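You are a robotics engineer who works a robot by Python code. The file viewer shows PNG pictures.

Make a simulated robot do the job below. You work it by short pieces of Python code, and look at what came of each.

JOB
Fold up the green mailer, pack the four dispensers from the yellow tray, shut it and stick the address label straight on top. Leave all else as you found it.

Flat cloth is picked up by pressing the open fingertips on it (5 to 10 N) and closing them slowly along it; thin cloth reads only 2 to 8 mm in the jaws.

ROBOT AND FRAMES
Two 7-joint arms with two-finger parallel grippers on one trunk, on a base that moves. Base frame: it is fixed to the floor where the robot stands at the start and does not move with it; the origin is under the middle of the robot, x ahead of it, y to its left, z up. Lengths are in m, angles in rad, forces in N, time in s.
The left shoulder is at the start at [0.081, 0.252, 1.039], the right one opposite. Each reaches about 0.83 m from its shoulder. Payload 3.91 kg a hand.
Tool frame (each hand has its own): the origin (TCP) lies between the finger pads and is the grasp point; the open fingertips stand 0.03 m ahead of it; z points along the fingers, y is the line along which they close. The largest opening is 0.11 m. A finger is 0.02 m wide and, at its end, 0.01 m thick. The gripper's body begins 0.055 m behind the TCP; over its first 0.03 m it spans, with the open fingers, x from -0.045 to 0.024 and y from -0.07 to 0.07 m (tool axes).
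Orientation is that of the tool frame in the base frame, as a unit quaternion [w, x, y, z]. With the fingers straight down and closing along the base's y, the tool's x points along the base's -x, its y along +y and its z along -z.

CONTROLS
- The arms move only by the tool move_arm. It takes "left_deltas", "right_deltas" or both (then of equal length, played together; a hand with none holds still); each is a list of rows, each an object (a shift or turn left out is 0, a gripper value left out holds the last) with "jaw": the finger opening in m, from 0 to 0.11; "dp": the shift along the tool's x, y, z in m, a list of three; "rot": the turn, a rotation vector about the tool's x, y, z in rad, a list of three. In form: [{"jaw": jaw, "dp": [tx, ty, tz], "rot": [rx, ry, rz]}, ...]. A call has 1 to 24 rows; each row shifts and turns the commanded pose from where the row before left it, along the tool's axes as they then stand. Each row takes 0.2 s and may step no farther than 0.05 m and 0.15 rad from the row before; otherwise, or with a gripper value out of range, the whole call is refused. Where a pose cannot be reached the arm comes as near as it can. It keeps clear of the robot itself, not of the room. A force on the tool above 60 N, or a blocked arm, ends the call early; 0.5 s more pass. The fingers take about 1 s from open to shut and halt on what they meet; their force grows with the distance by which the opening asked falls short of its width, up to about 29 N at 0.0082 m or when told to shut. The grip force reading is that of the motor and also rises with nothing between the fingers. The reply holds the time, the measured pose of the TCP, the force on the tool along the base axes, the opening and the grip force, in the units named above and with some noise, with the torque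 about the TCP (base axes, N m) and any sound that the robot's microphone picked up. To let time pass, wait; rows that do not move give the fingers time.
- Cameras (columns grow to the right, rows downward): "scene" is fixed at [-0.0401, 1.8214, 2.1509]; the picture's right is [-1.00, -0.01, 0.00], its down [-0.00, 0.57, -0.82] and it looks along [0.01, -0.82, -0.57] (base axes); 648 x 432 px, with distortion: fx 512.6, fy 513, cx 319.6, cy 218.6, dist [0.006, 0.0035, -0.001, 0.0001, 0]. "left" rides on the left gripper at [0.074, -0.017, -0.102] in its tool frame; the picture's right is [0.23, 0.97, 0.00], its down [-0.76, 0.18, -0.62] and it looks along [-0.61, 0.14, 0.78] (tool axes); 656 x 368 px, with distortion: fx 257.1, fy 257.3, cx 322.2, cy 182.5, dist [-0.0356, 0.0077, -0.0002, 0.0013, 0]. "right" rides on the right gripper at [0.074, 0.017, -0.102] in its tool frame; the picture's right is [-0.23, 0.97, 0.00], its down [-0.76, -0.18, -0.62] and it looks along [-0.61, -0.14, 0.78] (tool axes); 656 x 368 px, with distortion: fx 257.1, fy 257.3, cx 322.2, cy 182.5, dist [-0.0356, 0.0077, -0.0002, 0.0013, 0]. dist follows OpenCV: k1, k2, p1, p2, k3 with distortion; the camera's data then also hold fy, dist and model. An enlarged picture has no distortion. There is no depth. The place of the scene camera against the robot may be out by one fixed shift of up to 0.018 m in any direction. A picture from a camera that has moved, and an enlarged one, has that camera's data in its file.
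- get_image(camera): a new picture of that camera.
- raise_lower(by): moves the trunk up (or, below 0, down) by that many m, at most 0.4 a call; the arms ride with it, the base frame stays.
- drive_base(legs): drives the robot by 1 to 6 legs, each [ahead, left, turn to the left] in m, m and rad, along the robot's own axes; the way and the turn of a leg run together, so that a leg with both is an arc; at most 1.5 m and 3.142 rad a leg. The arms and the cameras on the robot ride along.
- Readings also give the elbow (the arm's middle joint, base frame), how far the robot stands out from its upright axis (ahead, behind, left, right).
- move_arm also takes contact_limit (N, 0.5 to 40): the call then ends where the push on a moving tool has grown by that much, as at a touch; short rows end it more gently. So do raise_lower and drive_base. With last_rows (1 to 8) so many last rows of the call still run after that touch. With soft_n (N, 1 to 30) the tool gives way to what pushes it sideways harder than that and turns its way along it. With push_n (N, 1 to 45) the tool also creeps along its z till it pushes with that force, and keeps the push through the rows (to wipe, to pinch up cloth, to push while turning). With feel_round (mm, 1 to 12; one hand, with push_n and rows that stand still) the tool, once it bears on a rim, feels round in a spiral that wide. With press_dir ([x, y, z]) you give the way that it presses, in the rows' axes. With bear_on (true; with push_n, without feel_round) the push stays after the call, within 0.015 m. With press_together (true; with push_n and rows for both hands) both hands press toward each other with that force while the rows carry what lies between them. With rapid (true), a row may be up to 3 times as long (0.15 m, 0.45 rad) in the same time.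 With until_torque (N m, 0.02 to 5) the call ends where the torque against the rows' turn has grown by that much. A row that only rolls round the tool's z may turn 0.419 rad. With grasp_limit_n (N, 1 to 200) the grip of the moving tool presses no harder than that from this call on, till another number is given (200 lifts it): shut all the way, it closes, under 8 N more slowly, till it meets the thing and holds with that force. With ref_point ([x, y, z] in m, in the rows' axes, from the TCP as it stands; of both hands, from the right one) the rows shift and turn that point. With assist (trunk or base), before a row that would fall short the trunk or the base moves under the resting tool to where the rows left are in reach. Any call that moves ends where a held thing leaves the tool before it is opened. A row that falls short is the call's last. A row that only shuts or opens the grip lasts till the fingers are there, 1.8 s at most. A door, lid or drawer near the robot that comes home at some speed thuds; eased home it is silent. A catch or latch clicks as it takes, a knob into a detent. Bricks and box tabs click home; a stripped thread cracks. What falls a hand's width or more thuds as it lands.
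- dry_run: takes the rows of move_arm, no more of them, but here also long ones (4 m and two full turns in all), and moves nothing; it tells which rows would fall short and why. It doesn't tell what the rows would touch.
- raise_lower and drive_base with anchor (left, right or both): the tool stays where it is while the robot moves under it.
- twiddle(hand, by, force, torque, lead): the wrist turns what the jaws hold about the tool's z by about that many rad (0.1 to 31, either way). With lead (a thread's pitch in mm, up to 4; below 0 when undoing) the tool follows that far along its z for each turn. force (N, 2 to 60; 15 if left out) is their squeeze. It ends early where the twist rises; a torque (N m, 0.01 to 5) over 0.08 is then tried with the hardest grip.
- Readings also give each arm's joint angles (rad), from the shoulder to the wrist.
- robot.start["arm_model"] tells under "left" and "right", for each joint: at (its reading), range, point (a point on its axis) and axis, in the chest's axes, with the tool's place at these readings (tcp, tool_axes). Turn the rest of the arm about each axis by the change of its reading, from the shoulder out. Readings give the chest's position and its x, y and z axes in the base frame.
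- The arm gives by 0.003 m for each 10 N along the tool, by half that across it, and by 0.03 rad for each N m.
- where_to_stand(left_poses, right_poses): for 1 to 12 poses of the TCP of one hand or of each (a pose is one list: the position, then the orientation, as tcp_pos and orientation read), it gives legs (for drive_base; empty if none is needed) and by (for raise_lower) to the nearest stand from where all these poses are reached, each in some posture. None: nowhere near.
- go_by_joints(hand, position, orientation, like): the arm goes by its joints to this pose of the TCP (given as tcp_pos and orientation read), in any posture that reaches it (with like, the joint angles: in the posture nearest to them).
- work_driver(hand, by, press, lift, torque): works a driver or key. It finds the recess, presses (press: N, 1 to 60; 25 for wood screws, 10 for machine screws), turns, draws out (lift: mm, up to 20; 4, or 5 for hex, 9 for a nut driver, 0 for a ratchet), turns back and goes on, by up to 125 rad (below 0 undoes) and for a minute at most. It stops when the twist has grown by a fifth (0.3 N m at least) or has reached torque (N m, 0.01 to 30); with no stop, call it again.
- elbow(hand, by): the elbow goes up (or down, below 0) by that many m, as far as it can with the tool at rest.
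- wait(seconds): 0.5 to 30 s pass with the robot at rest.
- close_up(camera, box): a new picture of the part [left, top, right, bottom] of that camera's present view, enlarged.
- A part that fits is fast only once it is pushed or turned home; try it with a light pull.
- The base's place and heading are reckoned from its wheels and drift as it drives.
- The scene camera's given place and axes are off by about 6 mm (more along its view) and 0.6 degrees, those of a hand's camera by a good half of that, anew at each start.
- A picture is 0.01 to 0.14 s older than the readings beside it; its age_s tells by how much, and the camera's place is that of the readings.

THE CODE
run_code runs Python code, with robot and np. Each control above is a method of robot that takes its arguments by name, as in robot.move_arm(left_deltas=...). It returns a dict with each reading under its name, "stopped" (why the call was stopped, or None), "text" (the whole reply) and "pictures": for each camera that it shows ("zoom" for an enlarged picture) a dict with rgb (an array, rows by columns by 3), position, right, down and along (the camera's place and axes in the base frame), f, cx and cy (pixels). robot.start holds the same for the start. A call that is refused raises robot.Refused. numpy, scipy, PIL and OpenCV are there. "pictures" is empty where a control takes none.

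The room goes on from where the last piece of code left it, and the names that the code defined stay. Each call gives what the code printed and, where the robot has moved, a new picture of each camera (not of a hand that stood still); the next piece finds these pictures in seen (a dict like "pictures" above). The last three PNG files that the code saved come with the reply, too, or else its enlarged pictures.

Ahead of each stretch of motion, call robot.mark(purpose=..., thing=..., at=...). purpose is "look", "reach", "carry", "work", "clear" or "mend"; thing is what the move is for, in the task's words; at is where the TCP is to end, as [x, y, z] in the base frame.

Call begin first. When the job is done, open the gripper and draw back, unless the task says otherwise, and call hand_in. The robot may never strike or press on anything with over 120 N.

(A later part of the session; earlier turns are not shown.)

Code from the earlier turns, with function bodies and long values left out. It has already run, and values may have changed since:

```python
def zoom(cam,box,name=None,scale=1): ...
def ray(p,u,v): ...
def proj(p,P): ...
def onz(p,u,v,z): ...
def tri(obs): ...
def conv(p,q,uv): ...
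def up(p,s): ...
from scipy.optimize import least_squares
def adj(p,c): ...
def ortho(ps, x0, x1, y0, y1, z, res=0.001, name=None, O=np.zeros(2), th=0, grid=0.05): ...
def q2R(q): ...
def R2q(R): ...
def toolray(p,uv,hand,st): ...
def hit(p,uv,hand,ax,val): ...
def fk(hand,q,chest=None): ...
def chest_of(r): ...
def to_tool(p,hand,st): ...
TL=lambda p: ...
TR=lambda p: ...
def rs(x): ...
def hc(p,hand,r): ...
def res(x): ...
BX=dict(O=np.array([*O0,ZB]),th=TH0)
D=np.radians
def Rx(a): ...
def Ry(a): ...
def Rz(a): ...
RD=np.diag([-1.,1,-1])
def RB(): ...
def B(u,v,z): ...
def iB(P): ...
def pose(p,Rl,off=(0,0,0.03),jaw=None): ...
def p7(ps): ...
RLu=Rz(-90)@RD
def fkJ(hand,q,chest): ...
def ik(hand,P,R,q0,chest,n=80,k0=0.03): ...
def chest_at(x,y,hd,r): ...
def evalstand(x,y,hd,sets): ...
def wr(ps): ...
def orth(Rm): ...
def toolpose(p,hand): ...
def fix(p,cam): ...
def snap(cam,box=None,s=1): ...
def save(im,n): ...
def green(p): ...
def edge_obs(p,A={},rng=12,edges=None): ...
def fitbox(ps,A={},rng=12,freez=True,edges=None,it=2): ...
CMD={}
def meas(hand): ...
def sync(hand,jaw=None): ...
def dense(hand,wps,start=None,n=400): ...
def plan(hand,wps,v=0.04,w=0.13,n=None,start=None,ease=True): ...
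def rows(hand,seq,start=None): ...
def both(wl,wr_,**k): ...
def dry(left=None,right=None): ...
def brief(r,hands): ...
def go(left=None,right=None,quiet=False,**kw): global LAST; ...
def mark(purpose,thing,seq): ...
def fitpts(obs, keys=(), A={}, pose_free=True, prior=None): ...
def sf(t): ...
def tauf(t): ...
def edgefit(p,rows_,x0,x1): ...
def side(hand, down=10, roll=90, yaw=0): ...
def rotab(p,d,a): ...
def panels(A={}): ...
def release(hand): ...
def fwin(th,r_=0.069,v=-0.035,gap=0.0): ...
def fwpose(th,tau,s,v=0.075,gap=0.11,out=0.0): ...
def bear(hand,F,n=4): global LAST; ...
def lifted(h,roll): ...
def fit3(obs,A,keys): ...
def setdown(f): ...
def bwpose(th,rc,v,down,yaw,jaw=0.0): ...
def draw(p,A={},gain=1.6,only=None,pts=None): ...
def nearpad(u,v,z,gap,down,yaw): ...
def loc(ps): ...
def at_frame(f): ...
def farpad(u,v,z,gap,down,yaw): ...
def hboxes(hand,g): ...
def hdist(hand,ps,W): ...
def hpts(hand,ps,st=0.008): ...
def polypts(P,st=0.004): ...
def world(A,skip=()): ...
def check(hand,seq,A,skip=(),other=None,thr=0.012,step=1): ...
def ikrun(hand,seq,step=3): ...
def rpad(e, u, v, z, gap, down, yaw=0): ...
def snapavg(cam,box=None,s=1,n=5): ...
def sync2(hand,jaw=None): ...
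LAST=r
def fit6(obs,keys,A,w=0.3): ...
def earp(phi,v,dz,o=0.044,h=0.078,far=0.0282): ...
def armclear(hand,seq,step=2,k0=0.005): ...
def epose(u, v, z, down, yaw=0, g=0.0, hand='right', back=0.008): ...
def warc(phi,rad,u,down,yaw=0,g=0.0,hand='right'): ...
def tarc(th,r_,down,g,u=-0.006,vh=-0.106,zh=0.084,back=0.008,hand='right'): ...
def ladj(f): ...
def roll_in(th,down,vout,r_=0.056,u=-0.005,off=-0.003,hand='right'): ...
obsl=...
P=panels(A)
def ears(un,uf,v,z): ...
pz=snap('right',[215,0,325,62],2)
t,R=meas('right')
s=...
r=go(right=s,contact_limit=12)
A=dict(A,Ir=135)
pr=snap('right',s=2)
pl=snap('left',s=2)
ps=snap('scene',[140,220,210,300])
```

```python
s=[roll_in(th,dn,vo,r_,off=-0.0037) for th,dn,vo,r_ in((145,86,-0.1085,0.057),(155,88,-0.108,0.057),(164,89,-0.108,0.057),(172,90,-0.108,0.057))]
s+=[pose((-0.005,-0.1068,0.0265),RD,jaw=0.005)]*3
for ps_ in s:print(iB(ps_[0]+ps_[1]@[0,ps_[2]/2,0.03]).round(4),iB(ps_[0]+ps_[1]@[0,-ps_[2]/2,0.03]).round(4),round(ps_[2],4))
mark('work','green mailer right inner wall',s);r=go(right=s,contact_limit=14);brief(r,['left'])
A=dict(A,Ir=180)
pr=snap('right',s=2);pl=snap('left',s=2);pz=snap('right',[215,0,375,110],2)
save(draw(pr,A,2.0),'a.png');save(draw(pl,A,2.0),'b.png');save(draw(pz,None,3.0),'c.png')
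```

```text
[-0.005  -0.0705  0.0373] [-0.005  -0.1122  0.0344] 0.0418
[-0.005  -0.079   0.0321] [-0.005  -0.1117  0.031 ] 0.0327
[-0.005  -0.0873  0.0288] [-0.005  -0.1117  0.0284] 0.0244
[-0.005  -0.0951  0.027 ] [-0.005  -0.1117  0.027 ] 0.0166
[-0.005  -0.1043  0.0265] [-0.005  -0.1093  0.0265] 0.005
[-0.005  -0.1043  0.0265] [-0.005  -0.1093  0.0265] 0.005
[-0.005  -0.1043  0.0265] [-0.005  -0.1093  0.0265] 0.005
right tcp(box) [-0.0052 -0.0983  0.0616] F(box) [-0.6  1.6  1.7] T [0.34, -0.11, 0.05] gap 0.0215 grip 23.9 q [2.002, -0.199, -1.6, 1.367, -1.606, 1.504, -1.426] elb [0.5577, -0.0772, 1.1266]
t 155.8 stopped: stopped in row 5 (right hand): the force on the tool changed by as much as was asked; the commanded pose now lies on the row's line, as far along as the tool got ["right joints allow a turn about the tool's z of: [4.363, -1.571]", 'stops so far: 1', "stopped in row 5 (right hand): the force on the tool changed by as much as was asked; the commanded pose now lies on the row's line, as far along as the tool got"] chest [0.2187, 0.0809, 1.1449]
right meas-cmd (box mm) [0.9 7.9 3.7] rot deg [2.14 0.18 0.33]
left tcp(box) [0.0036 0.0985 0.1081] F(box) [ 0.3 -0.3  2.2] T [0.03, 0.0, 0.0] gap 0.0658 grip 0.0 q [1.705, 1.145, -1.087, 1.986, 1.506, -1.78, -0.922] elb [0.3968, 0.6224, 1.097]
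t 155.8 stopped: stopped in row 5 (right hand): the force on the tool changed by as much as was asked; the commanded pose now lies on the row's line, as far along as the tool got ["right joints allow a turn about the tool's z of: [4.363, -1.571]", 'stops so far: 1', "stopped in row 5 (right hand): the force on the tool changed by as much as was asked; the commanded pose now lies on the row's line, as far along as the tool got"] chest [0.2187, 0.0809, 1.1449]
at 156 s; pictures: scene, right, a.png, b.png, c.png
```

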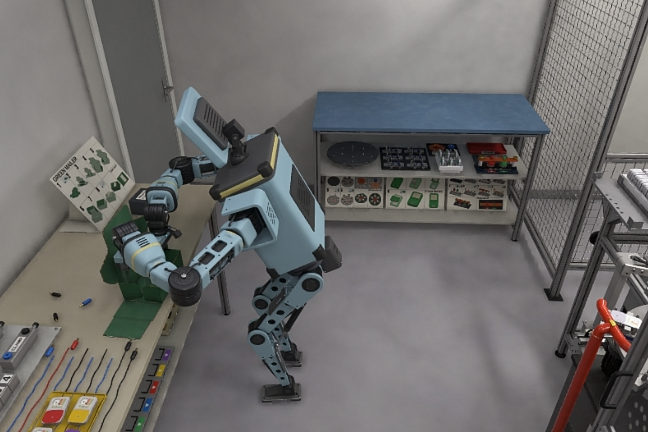

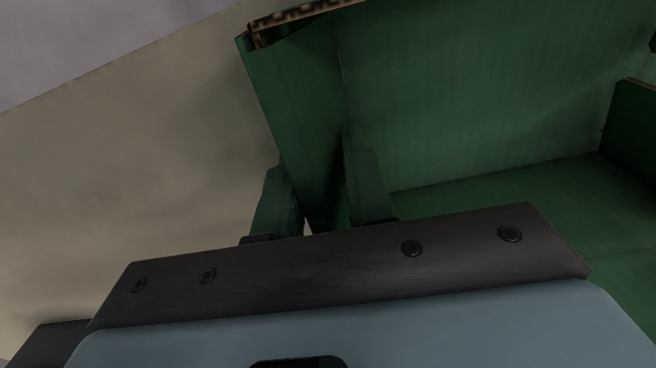

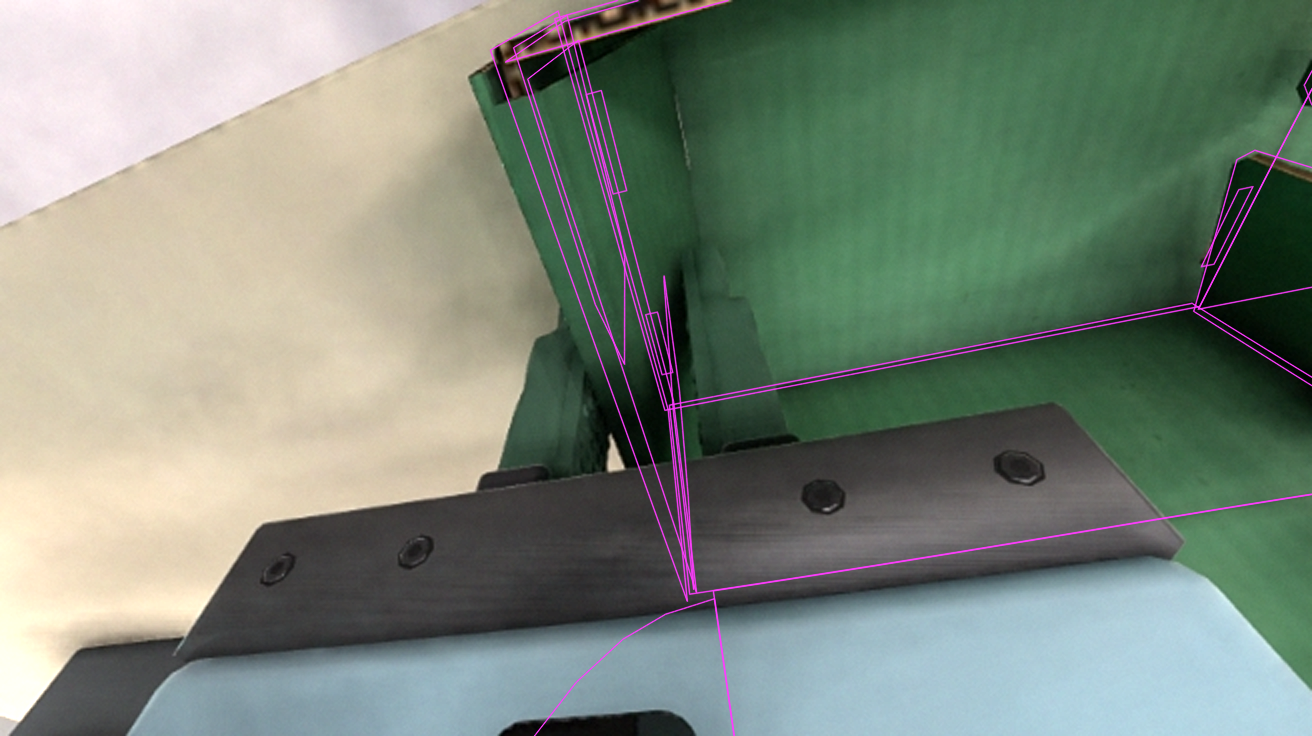

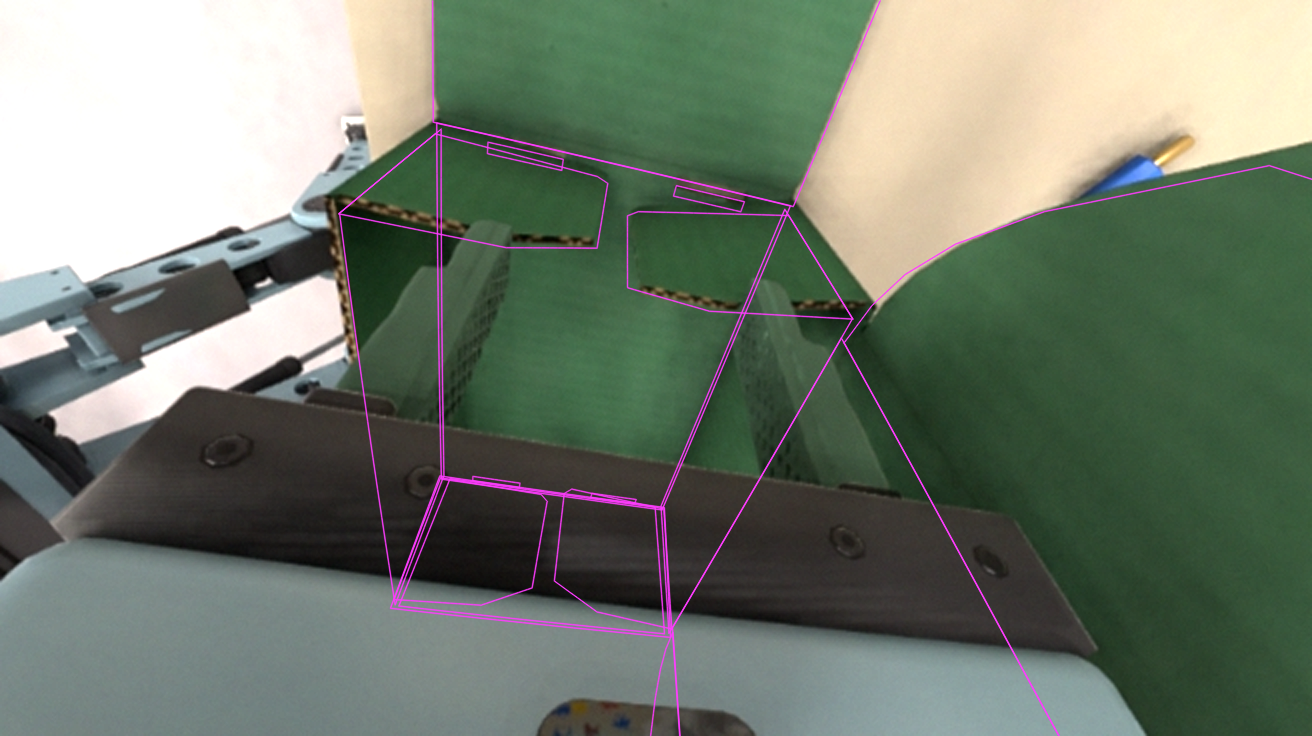

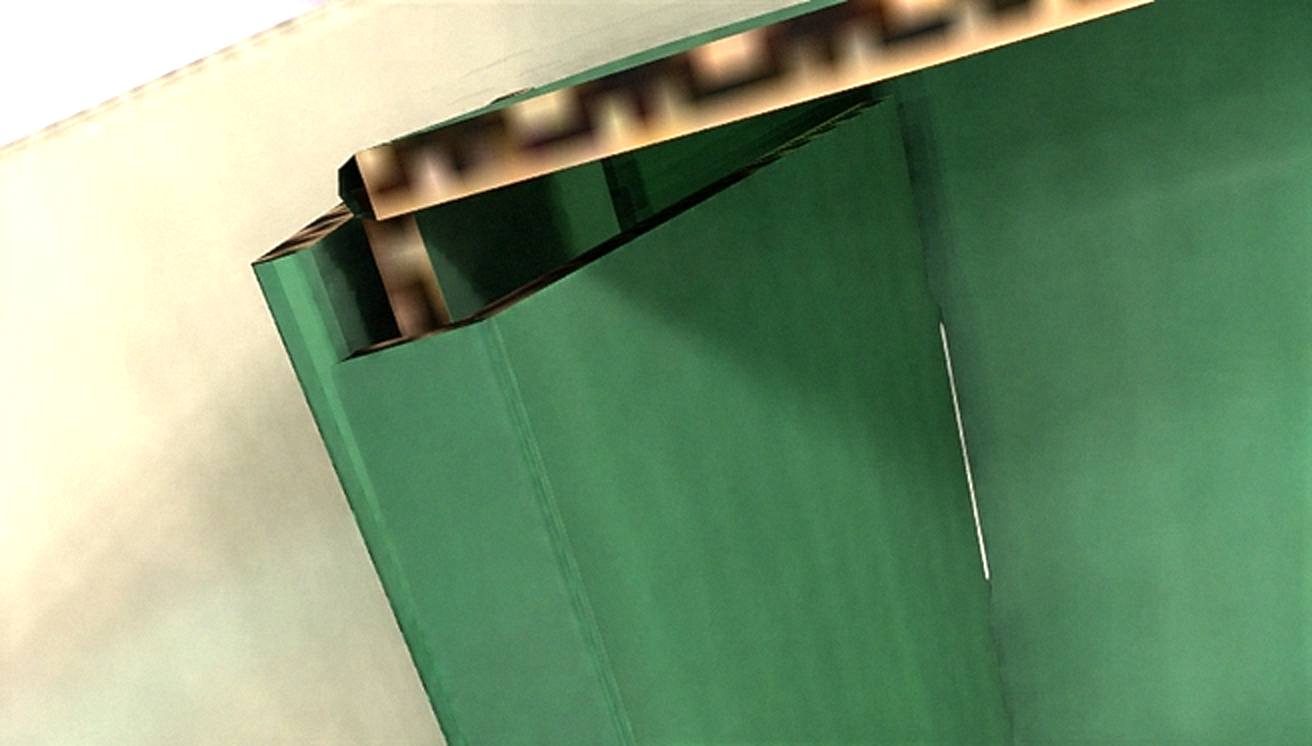

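```python
print(LAST['text'])
def uvz(p,uv,z):return iB(onz(p,*uv,0.863+z)).round(4)
print('tab',uvz(pz,(942,324),0),uvz(pz,(988,578),0))
print('side top',uvz(pz,(253,264),0.0833),'strip',uvz(pz,(337,362),0.0845),uvz(pz,(490,318),0.084),uvz(pz,(490,318),0.081),'ear',uvz(pz,(400,338),0.081),uvz(pz,(446,325),0.081),'wall corner',uvz(pz,(375,219),0.082),uvz(pz,(356,153),0.082))
print('cam',iB(pz['position']))
t,R=meas('right');print('pads',iB(t+R@[0,0.01075,0.03]),iB(t+R@[0,-0.01075,0.03]),(RB().T@R).round(3))
ps=snap('scene',[160,235,190,265],2);save(draw(ps,None,2.2),'c.png')
pz2=snap('right',[225,10,285,60],2);save(draw(pz2,None,3.0),'b.png')
```

```text
time_s: 155.8
left_tcp_pos: [0.6266, 0.4307, 0.9711]
left_orientation: [0.004, 0.758, 0.652, 0.006]
left_wrist_force: [0.3, -0.3, 2.2]
left_ft_torque: [0.03, 0.0, 0.0]
left_finger_gap: 0.0658
left_gripper_force: 0.0
left_joint angles: [1.705, 1.145, -1.087, 1.986, 1.506, -1.78, -0.922]
left_elbow: [0.3968, 0.6224, 1.097]
right_tcp_pos: [0.588, 0.2375, 0.9246]
right_orientation: [0.001, 0.074, 0.997, 0.018]
right_wrist_force: [-0.3, 1.7, 1.7]
right_ft_torque: [0.34, -0.11, 0.05]
right_finger_gap: 0.0215
right_gripper_force: 23.9
right_joint angles: [2.002, -0.199, -1.6, 1.367, -1.606, 1.504, -1.426]
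right_elbow: [0.5577, -0.0772, 1.1266]
right joints allow a turn about the tool's z of: [4.363, -1.571]
trunk travel left (down, up): [-0.4, 0.114]
robot x, y, heading: [0.1721, 0.0819, -0.0]
stands out: [0.512, 0.291, 0.619, 0.317]
chest position: [0.2187, 0.0809, 1.1449]
chest axes: [[0.8925, -0.0007, -0.451], [0.0008, 1.0, 0.0001], [0.451, -0.0004, 0.8925]]
stops so far: 1
stopped in row 5 (right hand): the force on the tool changed by as much as was asked; the commanded pose now lies on the row's line, as far along as the tool got
tab [-0.0464 -0.079   0.    ] [-0.0246 -0.0788  0.    ]
side top [-0.0705 -0.1092  0.0833] strip [-0.0666 -0.1071  0.0845] [-0.0667 -0.1006  0.084 ] [-0.0663 -0.1012  0.081 ] ear [-0.0664 -0.1051  0.081 ] [-0.0664 -0.1031  0.081 ] wall corner [-0.0708 -0.1042  0.082 ] [-0.0731 -0.1041  0.082 ]
cam [-0.0766 -0.0864  0.1605]
pads [-0.0042 -0.087   0.0306] [-0.0041 -0.1085  0.0298] [[-1.    -0.006 -0.003]
 [-0.006  0.999  0.037]
 [ 0.003  0.037 -0.999]]
at 156 s; pictures: c.png, b.png
```

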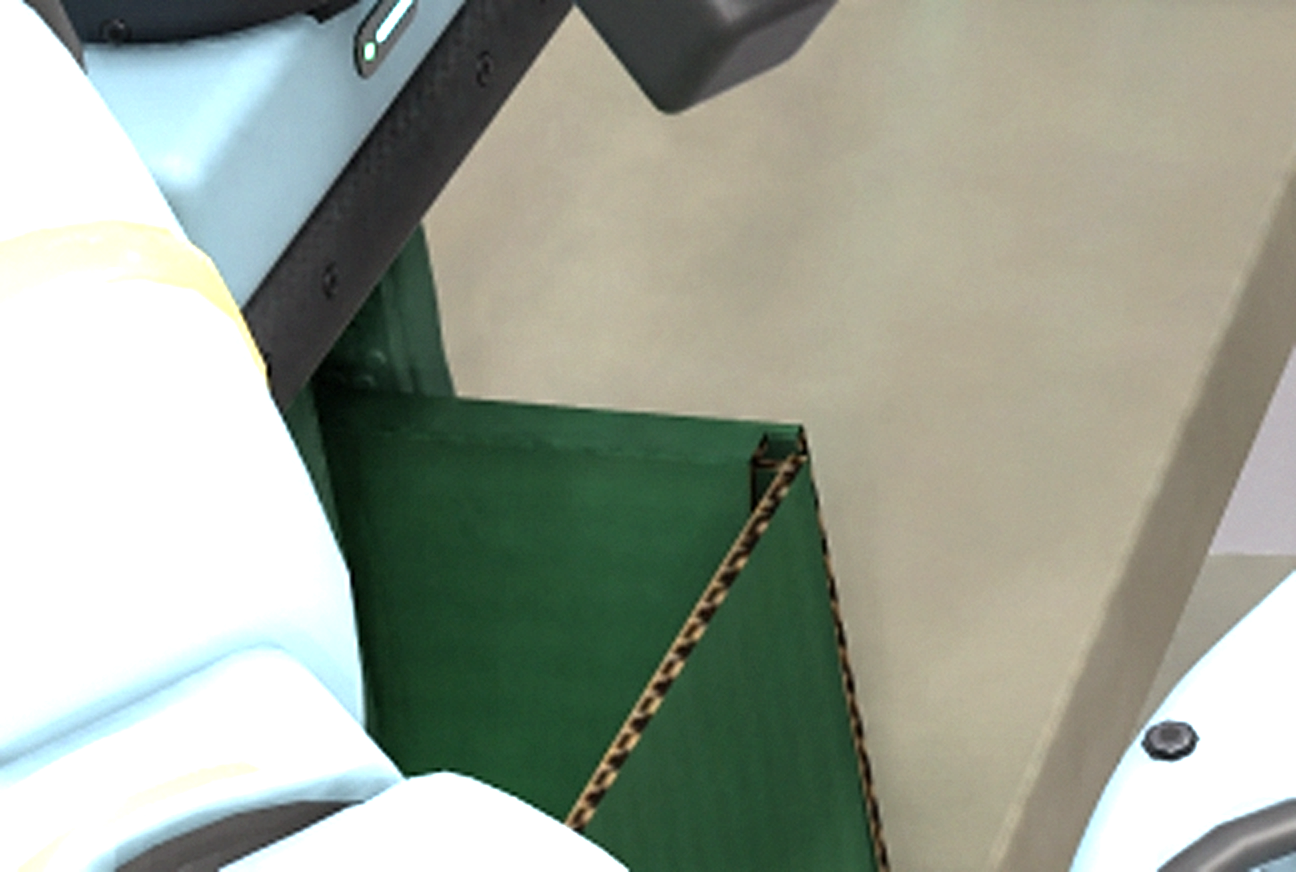

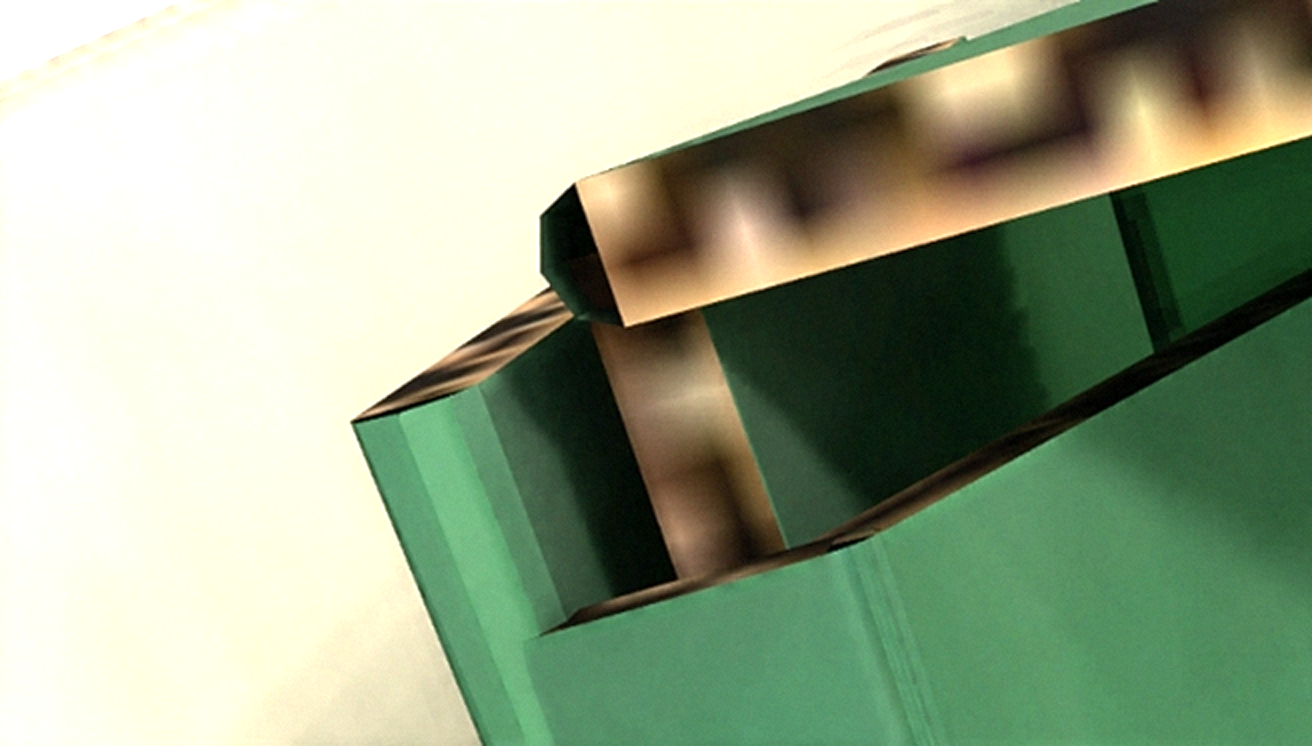

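```python
sync2('left',0.0663);sync2('right',0.005);cl=CMD['left'];cr=CMD['right']
print(iB(cl[0]),iB(cr[0]))
Pin=cr[0]+cr[1]@[0,0.01075,0.03]-[0,0,0.0008];Pb=iB(Pin);print(Pb)
def rp(down,g,dv=0,dz=0):return epose(Pb[0],Pb[1]+dv,Pb[2]+dz,down,0,g,'right',0.0)
sr=[(cr[0],cr[1],0.0255),rp(92,0.029),rp(97,0.0325)]
sl=[(cl[0]+[0,0,-0.003],cl[1],0.0663),(cl[0]+[0,0,-0.006],cl[1],0.0663),(cl[0]+[0,0,-0.007],cl[1],0.0663)]
e=rp(97,0.0325);y=e[1][:,1]
top=e[0]-y*0.0325/2+y*0.003   # outer pad's place once it bears on the wall's top
for g,gc in((0.027,0.027),(0.022,0.021),(0.017,0.014),(0.0147,0.008),(0.0147,0.008)):
    sr.append((top+y*g/2,e[1],gc));sl.append(sl[-1])
dry(sl,sr)
mark('work','green mailer right inner wall',sr);r=go(sl,sr)
pr=snap('right',s=2);pz=snap('right',[215,0,375,110],2)
save(draw(pr,A,2.0),'a.png');save(draw(pz,None,3.0),'c.png')
```

```text
[0.0044 0.0988 0.1079] [-0.0046 -0.0986  0.0609]
[-0.0048 -0.0867  0.0305]
DRY every row is in reach
left tcp(box) [0.0036 0.0979 0.1078] F(box) [-1.4 -1.1 14.7] T [0.01, -0.12, -0.04] gap 0.0653 grip 0.2 q [1.702, 1.147, -1.086, 1.988, 1.501, -1.772, -0.923] elb [0.3966, 0.624, 1.0944]
right tcp(box) [-0.0056 -0.1069  0.0638] F(box) [-0.7  2.1  1.6] T [0.54, -0.26, 0.14] gap 0.0116 grip 11.6 q [2.025, -0.25, -1.62, 1.295, -1.56, 1.6, -1.438] elb [0.5522, -0.0591, 1.1285]
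t 158.7 stopped: None ["left joints allow a turn about the tool's z of: [2.094, -3.84]", "right joints allow a turn about the tool's z of: [4.363, -1.571]", 'stops so far: 1'] chest [0.2186, 0.0804, 1.1449]
left meas-cmd (box mm) [ 0.8 -2.7  7. ] rot deg [-0.04 -0.45 -0.05]
right meas-cmd (box mm) [-0.8 -1.5 -0.3] rot deg [ 2.55 -0.01 -0.32]
at 159 s; pictures: scene, right, a.png, c.png
```

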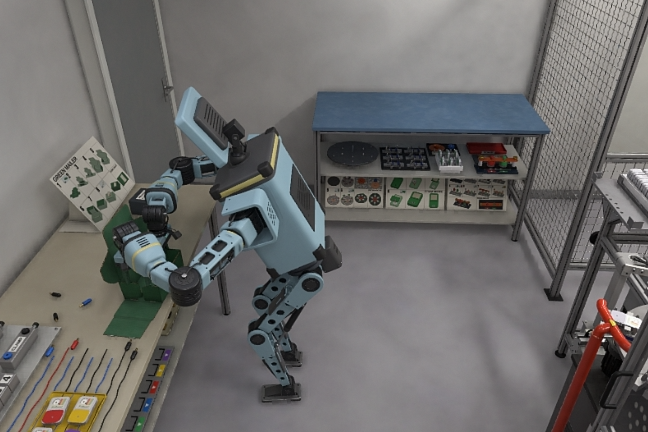

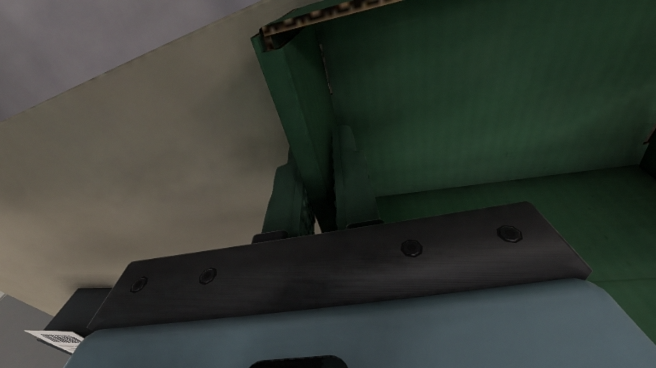

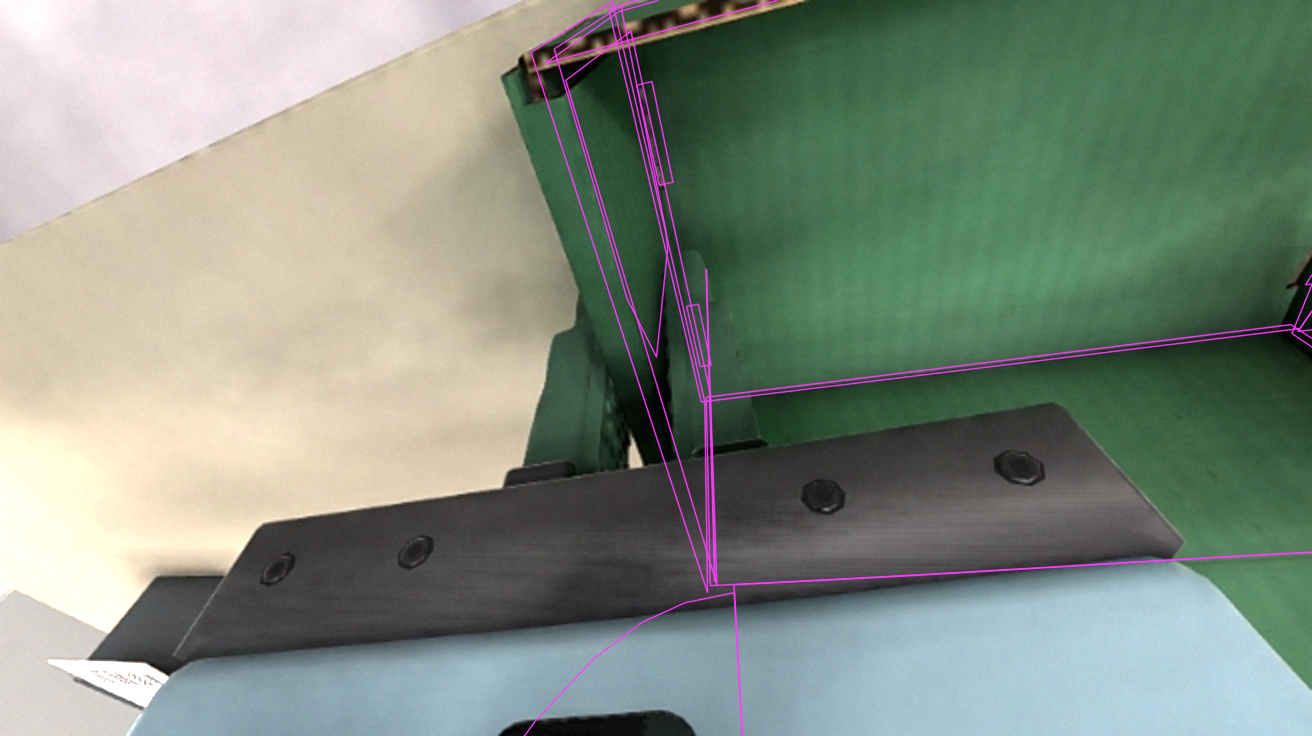

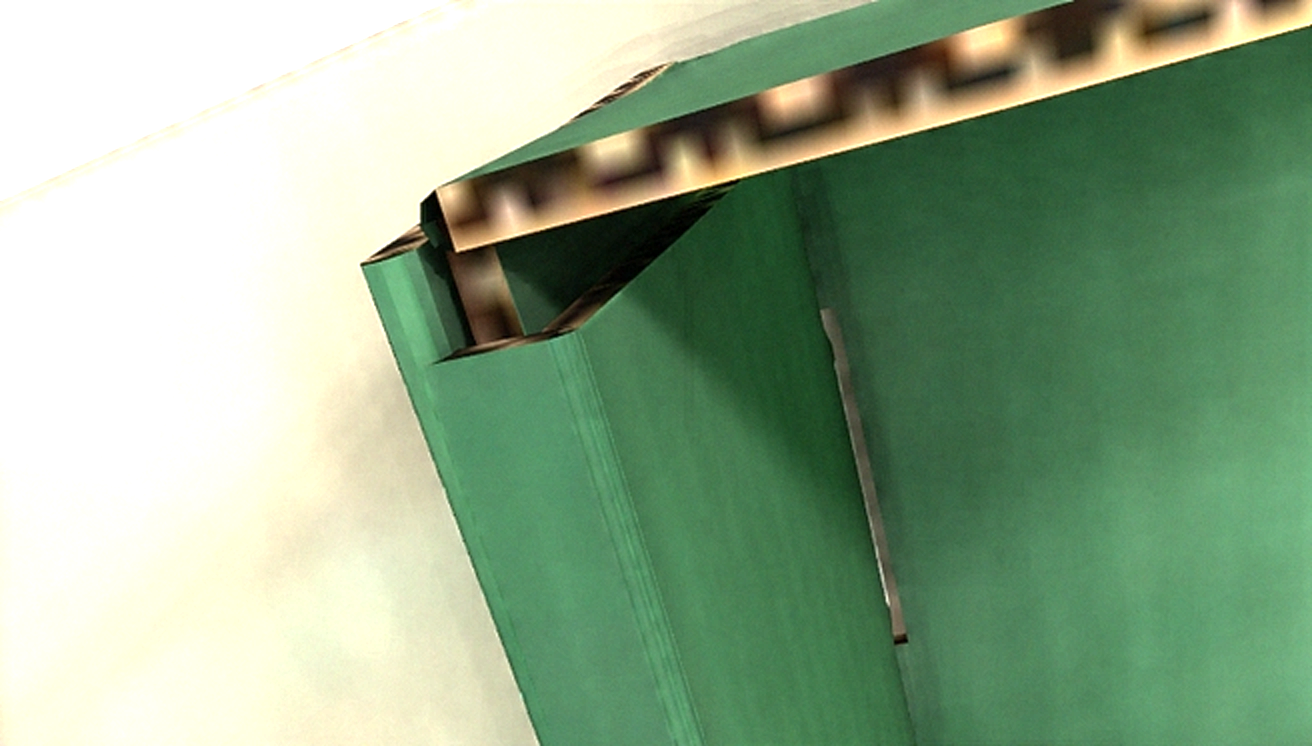

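```python
cr=CMD['right'];t,R=meas('right');print(iB(t+R@[0,0.0058,0.03]),iB(t+R@[0,-0.0058,-0.02]))
vc=iB(t+R@[0,0.0058,0.03])[1]-0.0038
s=[pose((-0.005,vc-0.0015,0.031),side('right',93,0),jaw=0.0048)]+[pose((-0.005,vc,z),RD,jaw=0.0048) for z in(0.027,0.022,0.018,0.015,0.015)]
mark('work','green mailer right inner wall',s);r=go(right=s);brief(r,['left'])
pz=snap('right',[215,0,375,110],2);save(draw(pz,None,3.0),'c.png')
```

```text
[-0.0056 -0.1032  0.0324] [-0.0056 -0.1108  0.0831]
right tcp(box) [-0.0062 -0.1076  0.0525] F(box) [ 0.4  5.7 21.6] T [-0.68, 0.13, 0.11] gap 0.0097 grip 16.9 q [1.995, -0.192, -1.618, 1.379, -1.607, 1.515, -1.417] elb [0.5544, -0.0812, 1.1207]
t 160.1 stopped: None ["right joints allow a turn about the tool's z of: [4.363, -1.571]", 'heard: click, click', 'stops so far: 1'] chest [0.2181, 0.0805, 1.1449]
right meas-cmd (box mm) [-1.2 -0.8  6.8] rot deg [ 0.54 -0.12  0.18]
left tcp(box) [0.0034 0.0979 0.1078] F(box) [ 0.3 -1.7 13.9] T [-0.02, -0.06, -0.02] gap 0.0652 grip 0.1 q [1.702, 1.145, -1.086, 1.986, 1.501, -1.772, -0.923] elb [0.3966, 0.624, 1.0944]
t 160.1 stopped: None ["right joints allow a turn about the tool's z of: [4.363, -1.571]", 'heard: click, click', 'stops so far: 1'] chest [0.2181, 0.0805, 1.1449]
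at 160 s; pictures: scene, right, c.png
```

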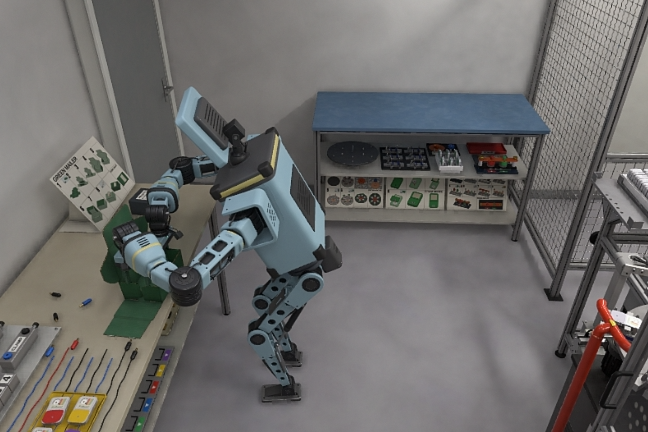

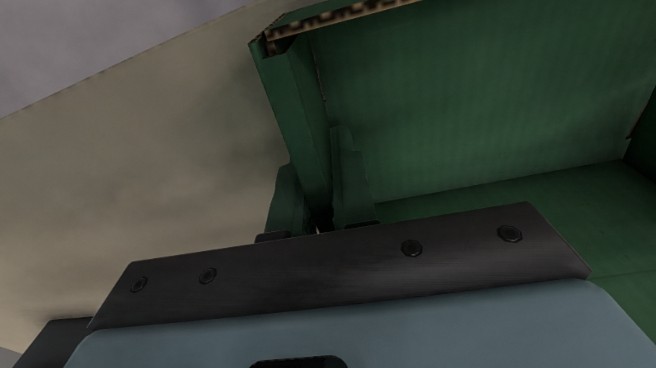

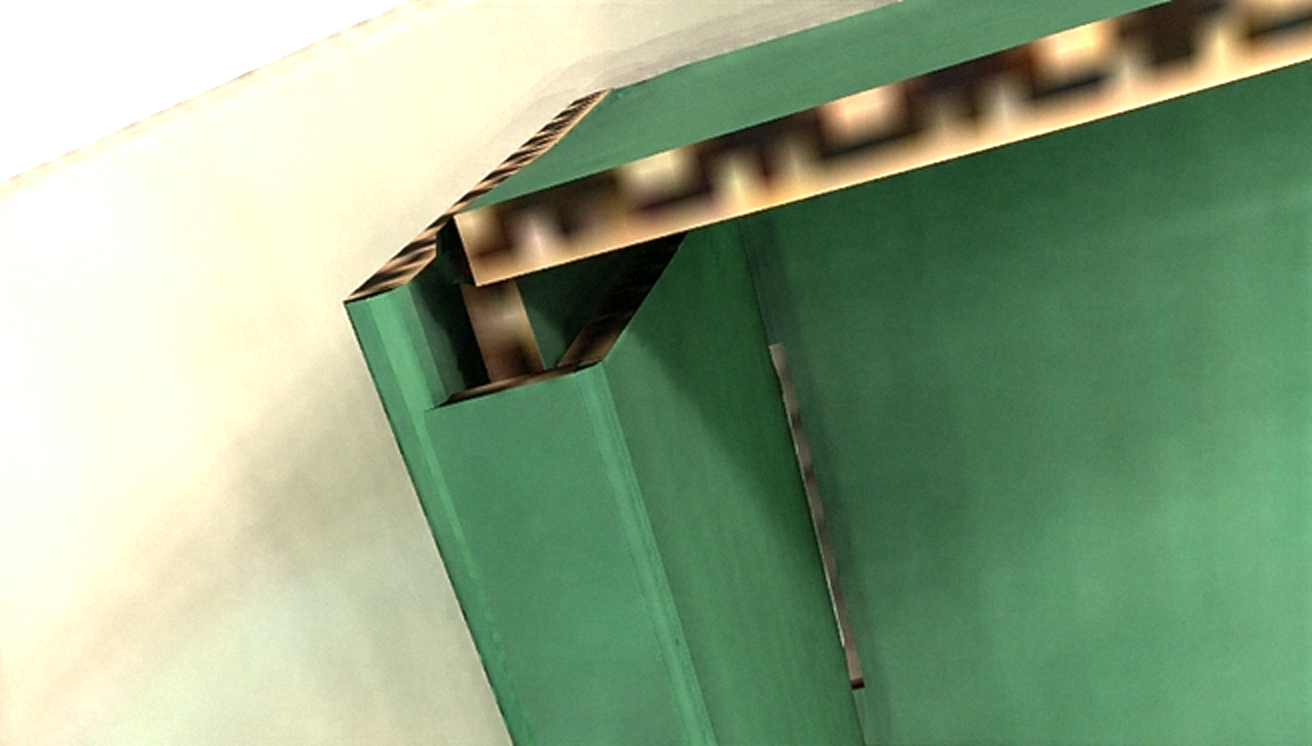

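```python
ps=snap('scene',[70,260,200,400]);
for uv in((0,0),):pass
save(draw(ps,dict(A,Sl=0,Il=0)),'c.png')
sync2('right',0.0);release('left');cl=CMD['left'];cr=CMD['right']
cr=(cr[0]-[0,0,0.001],RB()@RD,0.0)
B0=dict(O=BX['O']+RB()@[-0.001,-0.003,0],th=BX['th']);B1=dict(O=np.array([0.635,0.275,BX['O'][2]]),th=D(-3))
R0=Rz(np.degrees(B0['th']));hl=R0.T@(cr[0]-B0['O']);hR=R0.T@cr[1];print(hl)
def carry(f,h,roll):
    O=B0['O']+f*(B1['O']-B0['O']);R=Rz(np.degrees(B0['th']+f*(B1['th']-B0['th'])));c=np.array([0,-0.1065,0]);Rr=Rx(roll)
    return (O+R@(c+Rr@(hl-c))+[0,0,h],R@Rr@hR,0.0)
old=dict(BX);BX.update(B1)
def eposeL(u,v,z,down,g=0.0,back=0.008):return epose(u,v,z,down,0,g,'left',back)
l0=[(cl[0]+[0,0,0.008],cl[1],0.066),(cl[0]+[0,0,0.022]+R0@[-0.003,0.004,0],cl[1],0.064)]
wp=[pose((-0.025,0.215,0.115),side('left',80,-65),jaw=0.035),pose((-0.01,0.285,0.085),side('left',58,-25),jaw=0.005),eposeL(0,0.305,0.03,42)]
sl=l0+plan('left',wp,start=l0[-1],v=0.035,w=0.148);n=len(sl);print(n)
sr=[carry(0,-0.002,0),carry(0,0,0),carry(0,0.0,0)]
k=n-3;ff=0.5-0.5*np.cos(np.pi*np.clip((np.arange(1,k+1)-0.5)/(k-2),0,1));hh=np.clip(np.arange(1,k+1)/4,0,1);hh=0.5-0.5*np.cos(np.pi*hh)
sr+=[carry(f,0.025*h,3.5*h) for f,h in zip(ff,hh)]
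for a_,b_ in zip(sl,sr):print(iB(a_[0]+0.03*a_[1][:,2]).round(3),iB(b_[0]).round(3))
armclear('left',sl,3);dry(sl,sr)
BX.update(old)
```

```text
[-0.0052 -0.1046  0.0511]
16
[-0.015  0.152  0.079] [-0.047 -0.049  0.049]
[-0.017  0.157  0.093] [-0.047 -0.049  0.051]
[-0.019  0.164  0.098] [-0.047 -0.049  0.051]
[-0.022  0.18   0.106] [-0.047 -0.05   0.055]
[-0.023  0.194  0.112] [-0.045 -0.053  0.064]
[-0.025  0.209  0.115] [-0.042 -0.059  0.073]
[-0.025  0.223  0.115] [-0.038 -0.065  0.076]
[-0.024  0.238  0.112] [-0.032 -0.072  0.076]
[-0.021  0.251  0.107] [-0.026 -0.08   0.076]
[-0.017  0.264  0.1  ] [-0.02  -0.088  0.076]
[-0.013  0.276  0.093] [-0.015 -0.095  0.076]
[-0.01   0.286  0.084] [-0.01  -0.101  0.076]
[-0.007  0.294  0.072] [-0.007 -0.105  0.076]
[-0.004  0.302  0.054] [-0.005 -0.107  0.076]
[-0.001  0.308  0.035] [-0.005 -0.108  0.076]
[0.    0.31  0.024] [-0.005 -0.108  0.076]
0 [ 1.72  1.15 -1.11  1.99  1.51 -1.77 -0.92] err 0.000 marg 0.24 elb [0.39 0.62 1.1 ] wr [0.62 0.43 1.16] forearm: table 187 label 549
3 [ 1.8   1.23 -1.13  1.94  1.62 -1.76 -0.81] err 0.000 marg 0.25 elb [0.37 0.64 1.12] wr [0.62 0.47 1.19] forearm: table 210 label 591
6 [ 1.81  1.33 -1.13  1.8   1.76 -1.71 -0.62] err 0.000 marg 0.30 elb [0.34 0.65 1.12] wr [0.62 0.54 1.19] forearm: table 216 label 652
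9 [ 1.77  1.36 -1.16  1.55  1.92 -1.66 -0.5 ] err 0.000 marg 0.34 elb [0.33 0.65 1.12] wr [0.64 0.63 1.16] forearm: table 198 label 706
12 [ 1.69  1.31 -1.19  1.25  2.11 -1.66 -0.4 ] err 0.000 marg 0.35 elb [0.35 0.65 1.11] wr [0.65 0.7  1.11] forearm: table 162 label 747
15 [ 1.59  1.18 -1.2   0.9   2.26 -1.73 -0.34] err 0.000 marg 0.27 elb [0.38 0.63 1.08] wr [0.66 0.75 1.03] forearm: table 96 label 752
DRY every row is in reach
at 160 s; pictures: scene, c.png
```

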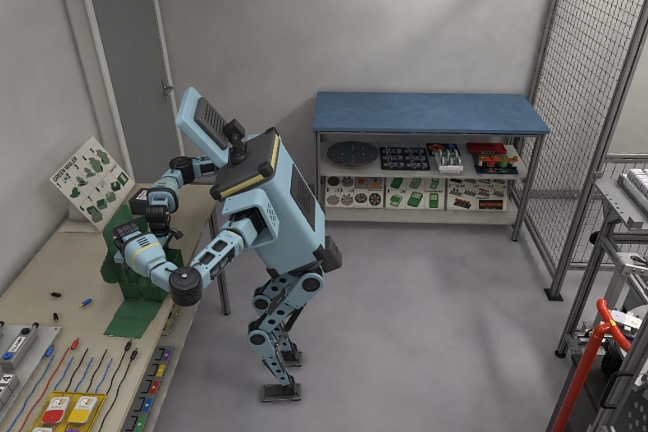

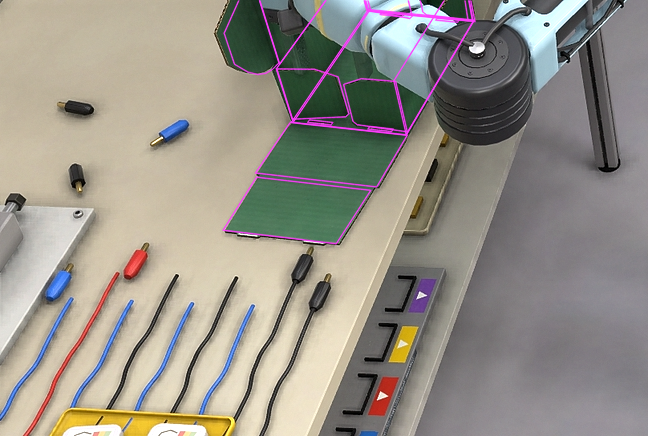

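```python
mark('carry','green mailer',sr);r=go(sl,sr);BX.update(B1)
A=dict(A,F=83,B=83,Sl=0,Il=0)
pl=snap('left',s=2);pr=snap('right',s=2);ps=snap('scene',[70,200,220,370])
oO=BX['O'].copy();BX['O']=oO+[0,0,0.03]
save(draw(pl,A,2.0),'a.png');save(draw(pr,A,2.0),'b.png');save(draw(ps,A),'c.png');BX['O']=oO
```

```text
left tcp(box) [0.     0.2766 0.0429] F(box) [ 0.1 -0.2 -0.5] T [-0.02, 0.01, 0.01] gap 0.0 grip 22.1 q [1.504, 1.173, -1.059, 0.913, 2.192, -1.759, -0.311] elb [0.3735, 0.6276, 1.0747]
right tcp(box) [ 0.0399 -0.1612  0.067 ] F(box) [ 0.5  0.2 -0.7] T [-0.14, 0.03, 0.01] gap 0.009 grip 28.3 q [2.0, 0.031, -1.58, 1.529, -1.602, 1.48, -1.587] elb [0.5688, -0.1515, 1.1225]
t 164.4 stopped: None ["left joints allow a turn about the tool's z of: [2.618, -3.316]", "right joints allow a turn about the tool's z of: [4.538, -1.396]", 'stops so far: 1'] chest [0.2201, 0.0821, 1.1457]
left meas-cmd (box mm) [-2.   0.3 -1.9] rot deg [0.02 0.8  0.27]
right meas-cmd (box mm) [-1.1 -1.4 -8.3] rot deg [ 1.04  0.34 -0.31]
at 164 s; pictures: scene, right, left, a.png, b.png, c.png
```

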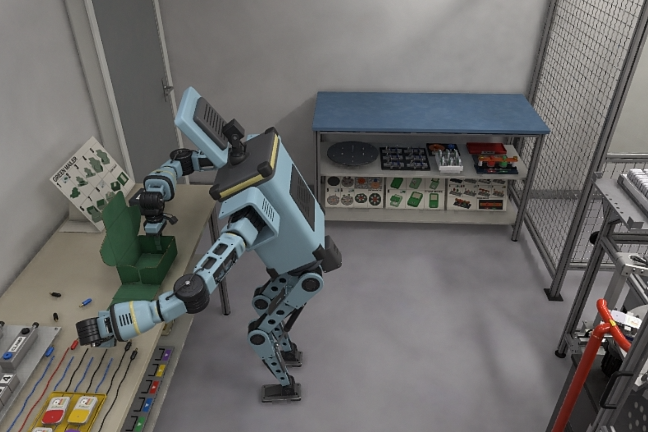

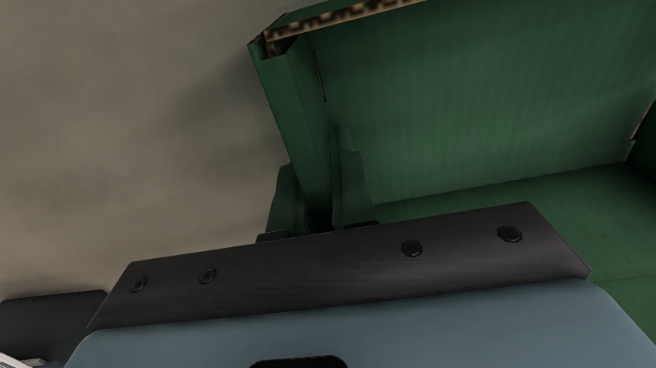

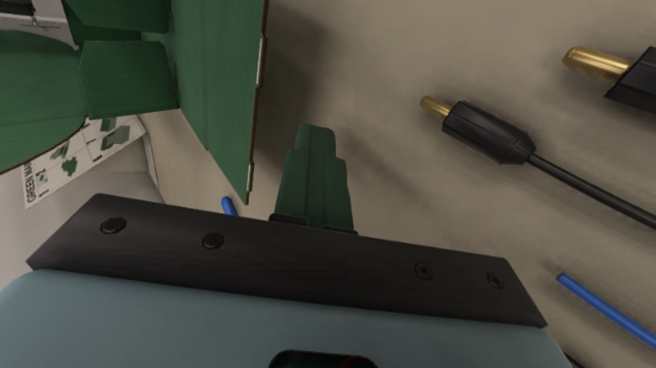

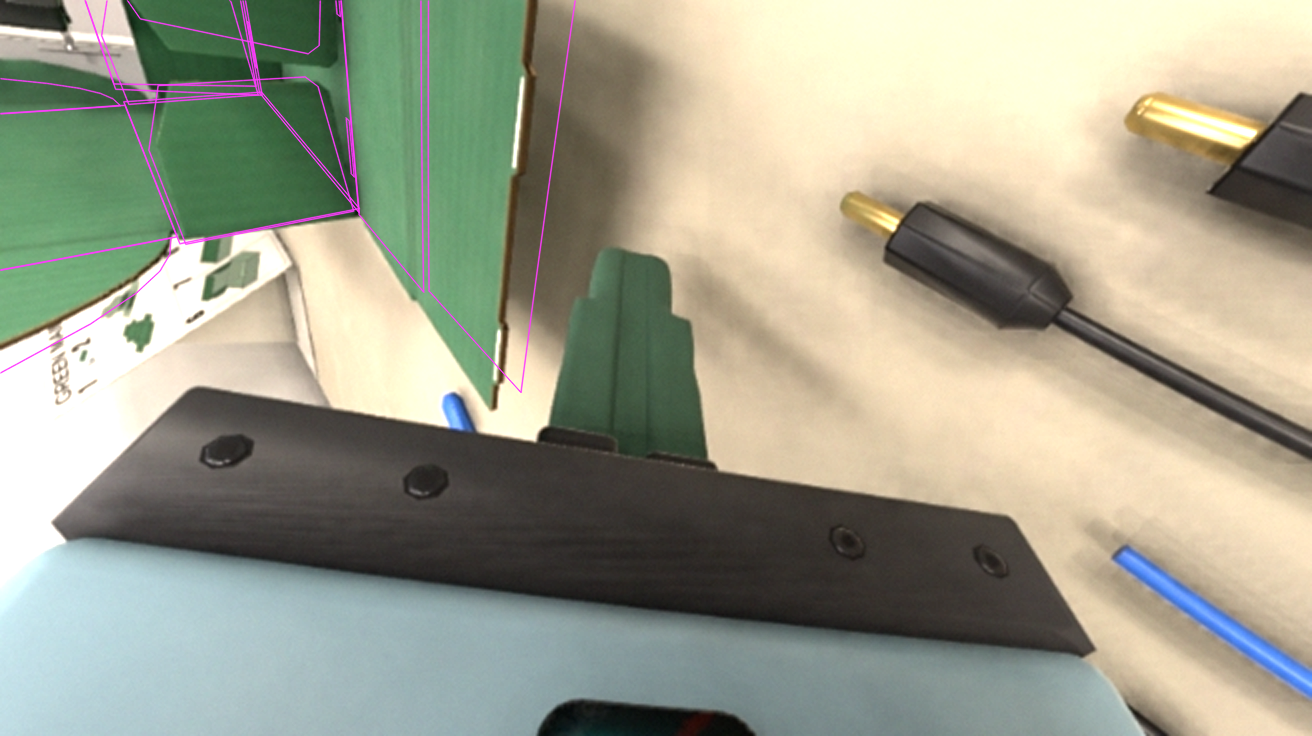

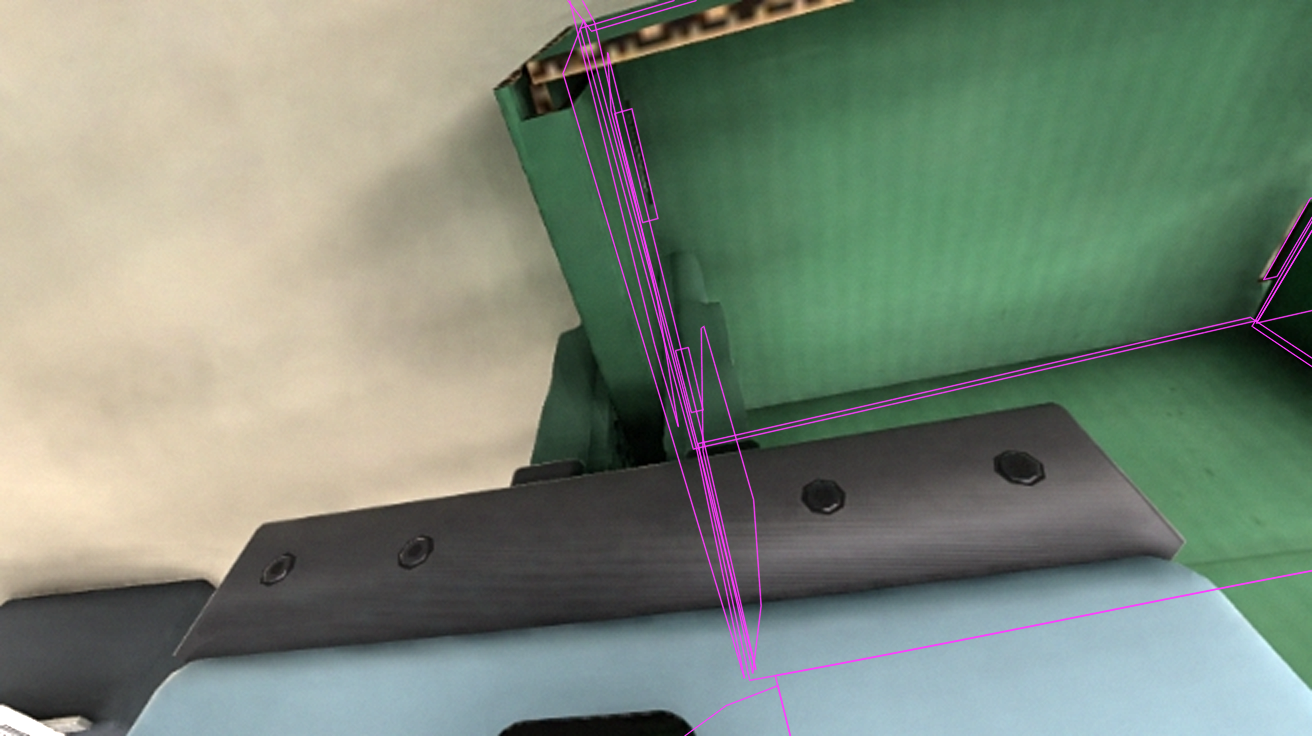

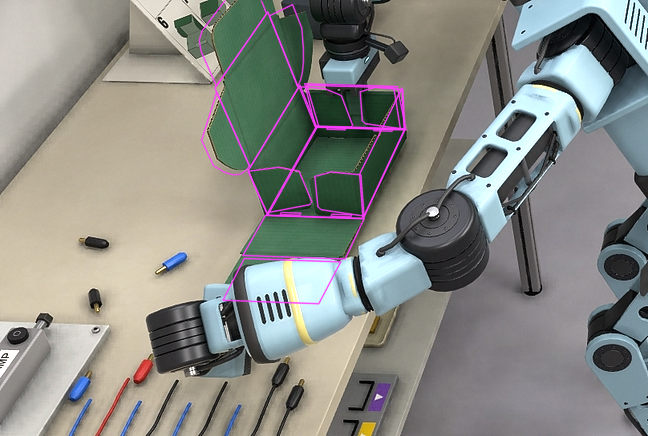

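```python
sync2('right',0.0);sync2('left',0.0);print(iB(CMD['right'][0]),iB(CMD['left'][0]))
def fitair(obs):
    Pn=panels(A)
    def T(x,X):
        c=np.array([0,-0.1065,0]);return Rz(x[2])@Rx(x[3])@(X-c)+c+np.array([x[0],x[1],x[4]])/1000
    def f(x):
        r=[]
        for p,X,uv in obs:
            W=B(*T(x,np.array(X)));r+=list((proj(p,W)[0]-uv)/p['f']*np.linalg.norm(W-p['position'])*1000)
        return np.r_[r,x[:2]*0.2,(x[4]-17)*0.3]
    s_=least_squares(f,[0,0,0,4,17]);print(s_.x.round(1),s_.fun.round(1));return lambda X:T(s_.x,np.array(X))
Tf=fitair([(pl,(0.0655,0.278,0),(493,408)),(pl,(0.0728,0.191,0),(413,297)),(pl,(0.0728,0.1065,0),(360,215)),(pl,(-0.024,0.279,0),(514,174)),(pl,(-0.051,0.279,0),(526,66)),(pl,(0.024,0.279,0),(500,323))])
print(Tf((0,0.278,0)),Tf((0,0.1065,0)))
```

```text
[-0.0064 -0.108   0.0674] [-0.0021  0.3328  0.0425]
[-2.   2.  -0.7  4.3 13.6] [-0.8 -0.  -1.   0.2 -0.1  0.5  0.6  0.5  0.6 -0.1  0.3 -1.  -0.4  0.4 -1. ]
[0.003  0.2788 0.0424] [0.0008 0.1078 0.0296]
at 164 s; pictures: none, as the robot has not moved
```

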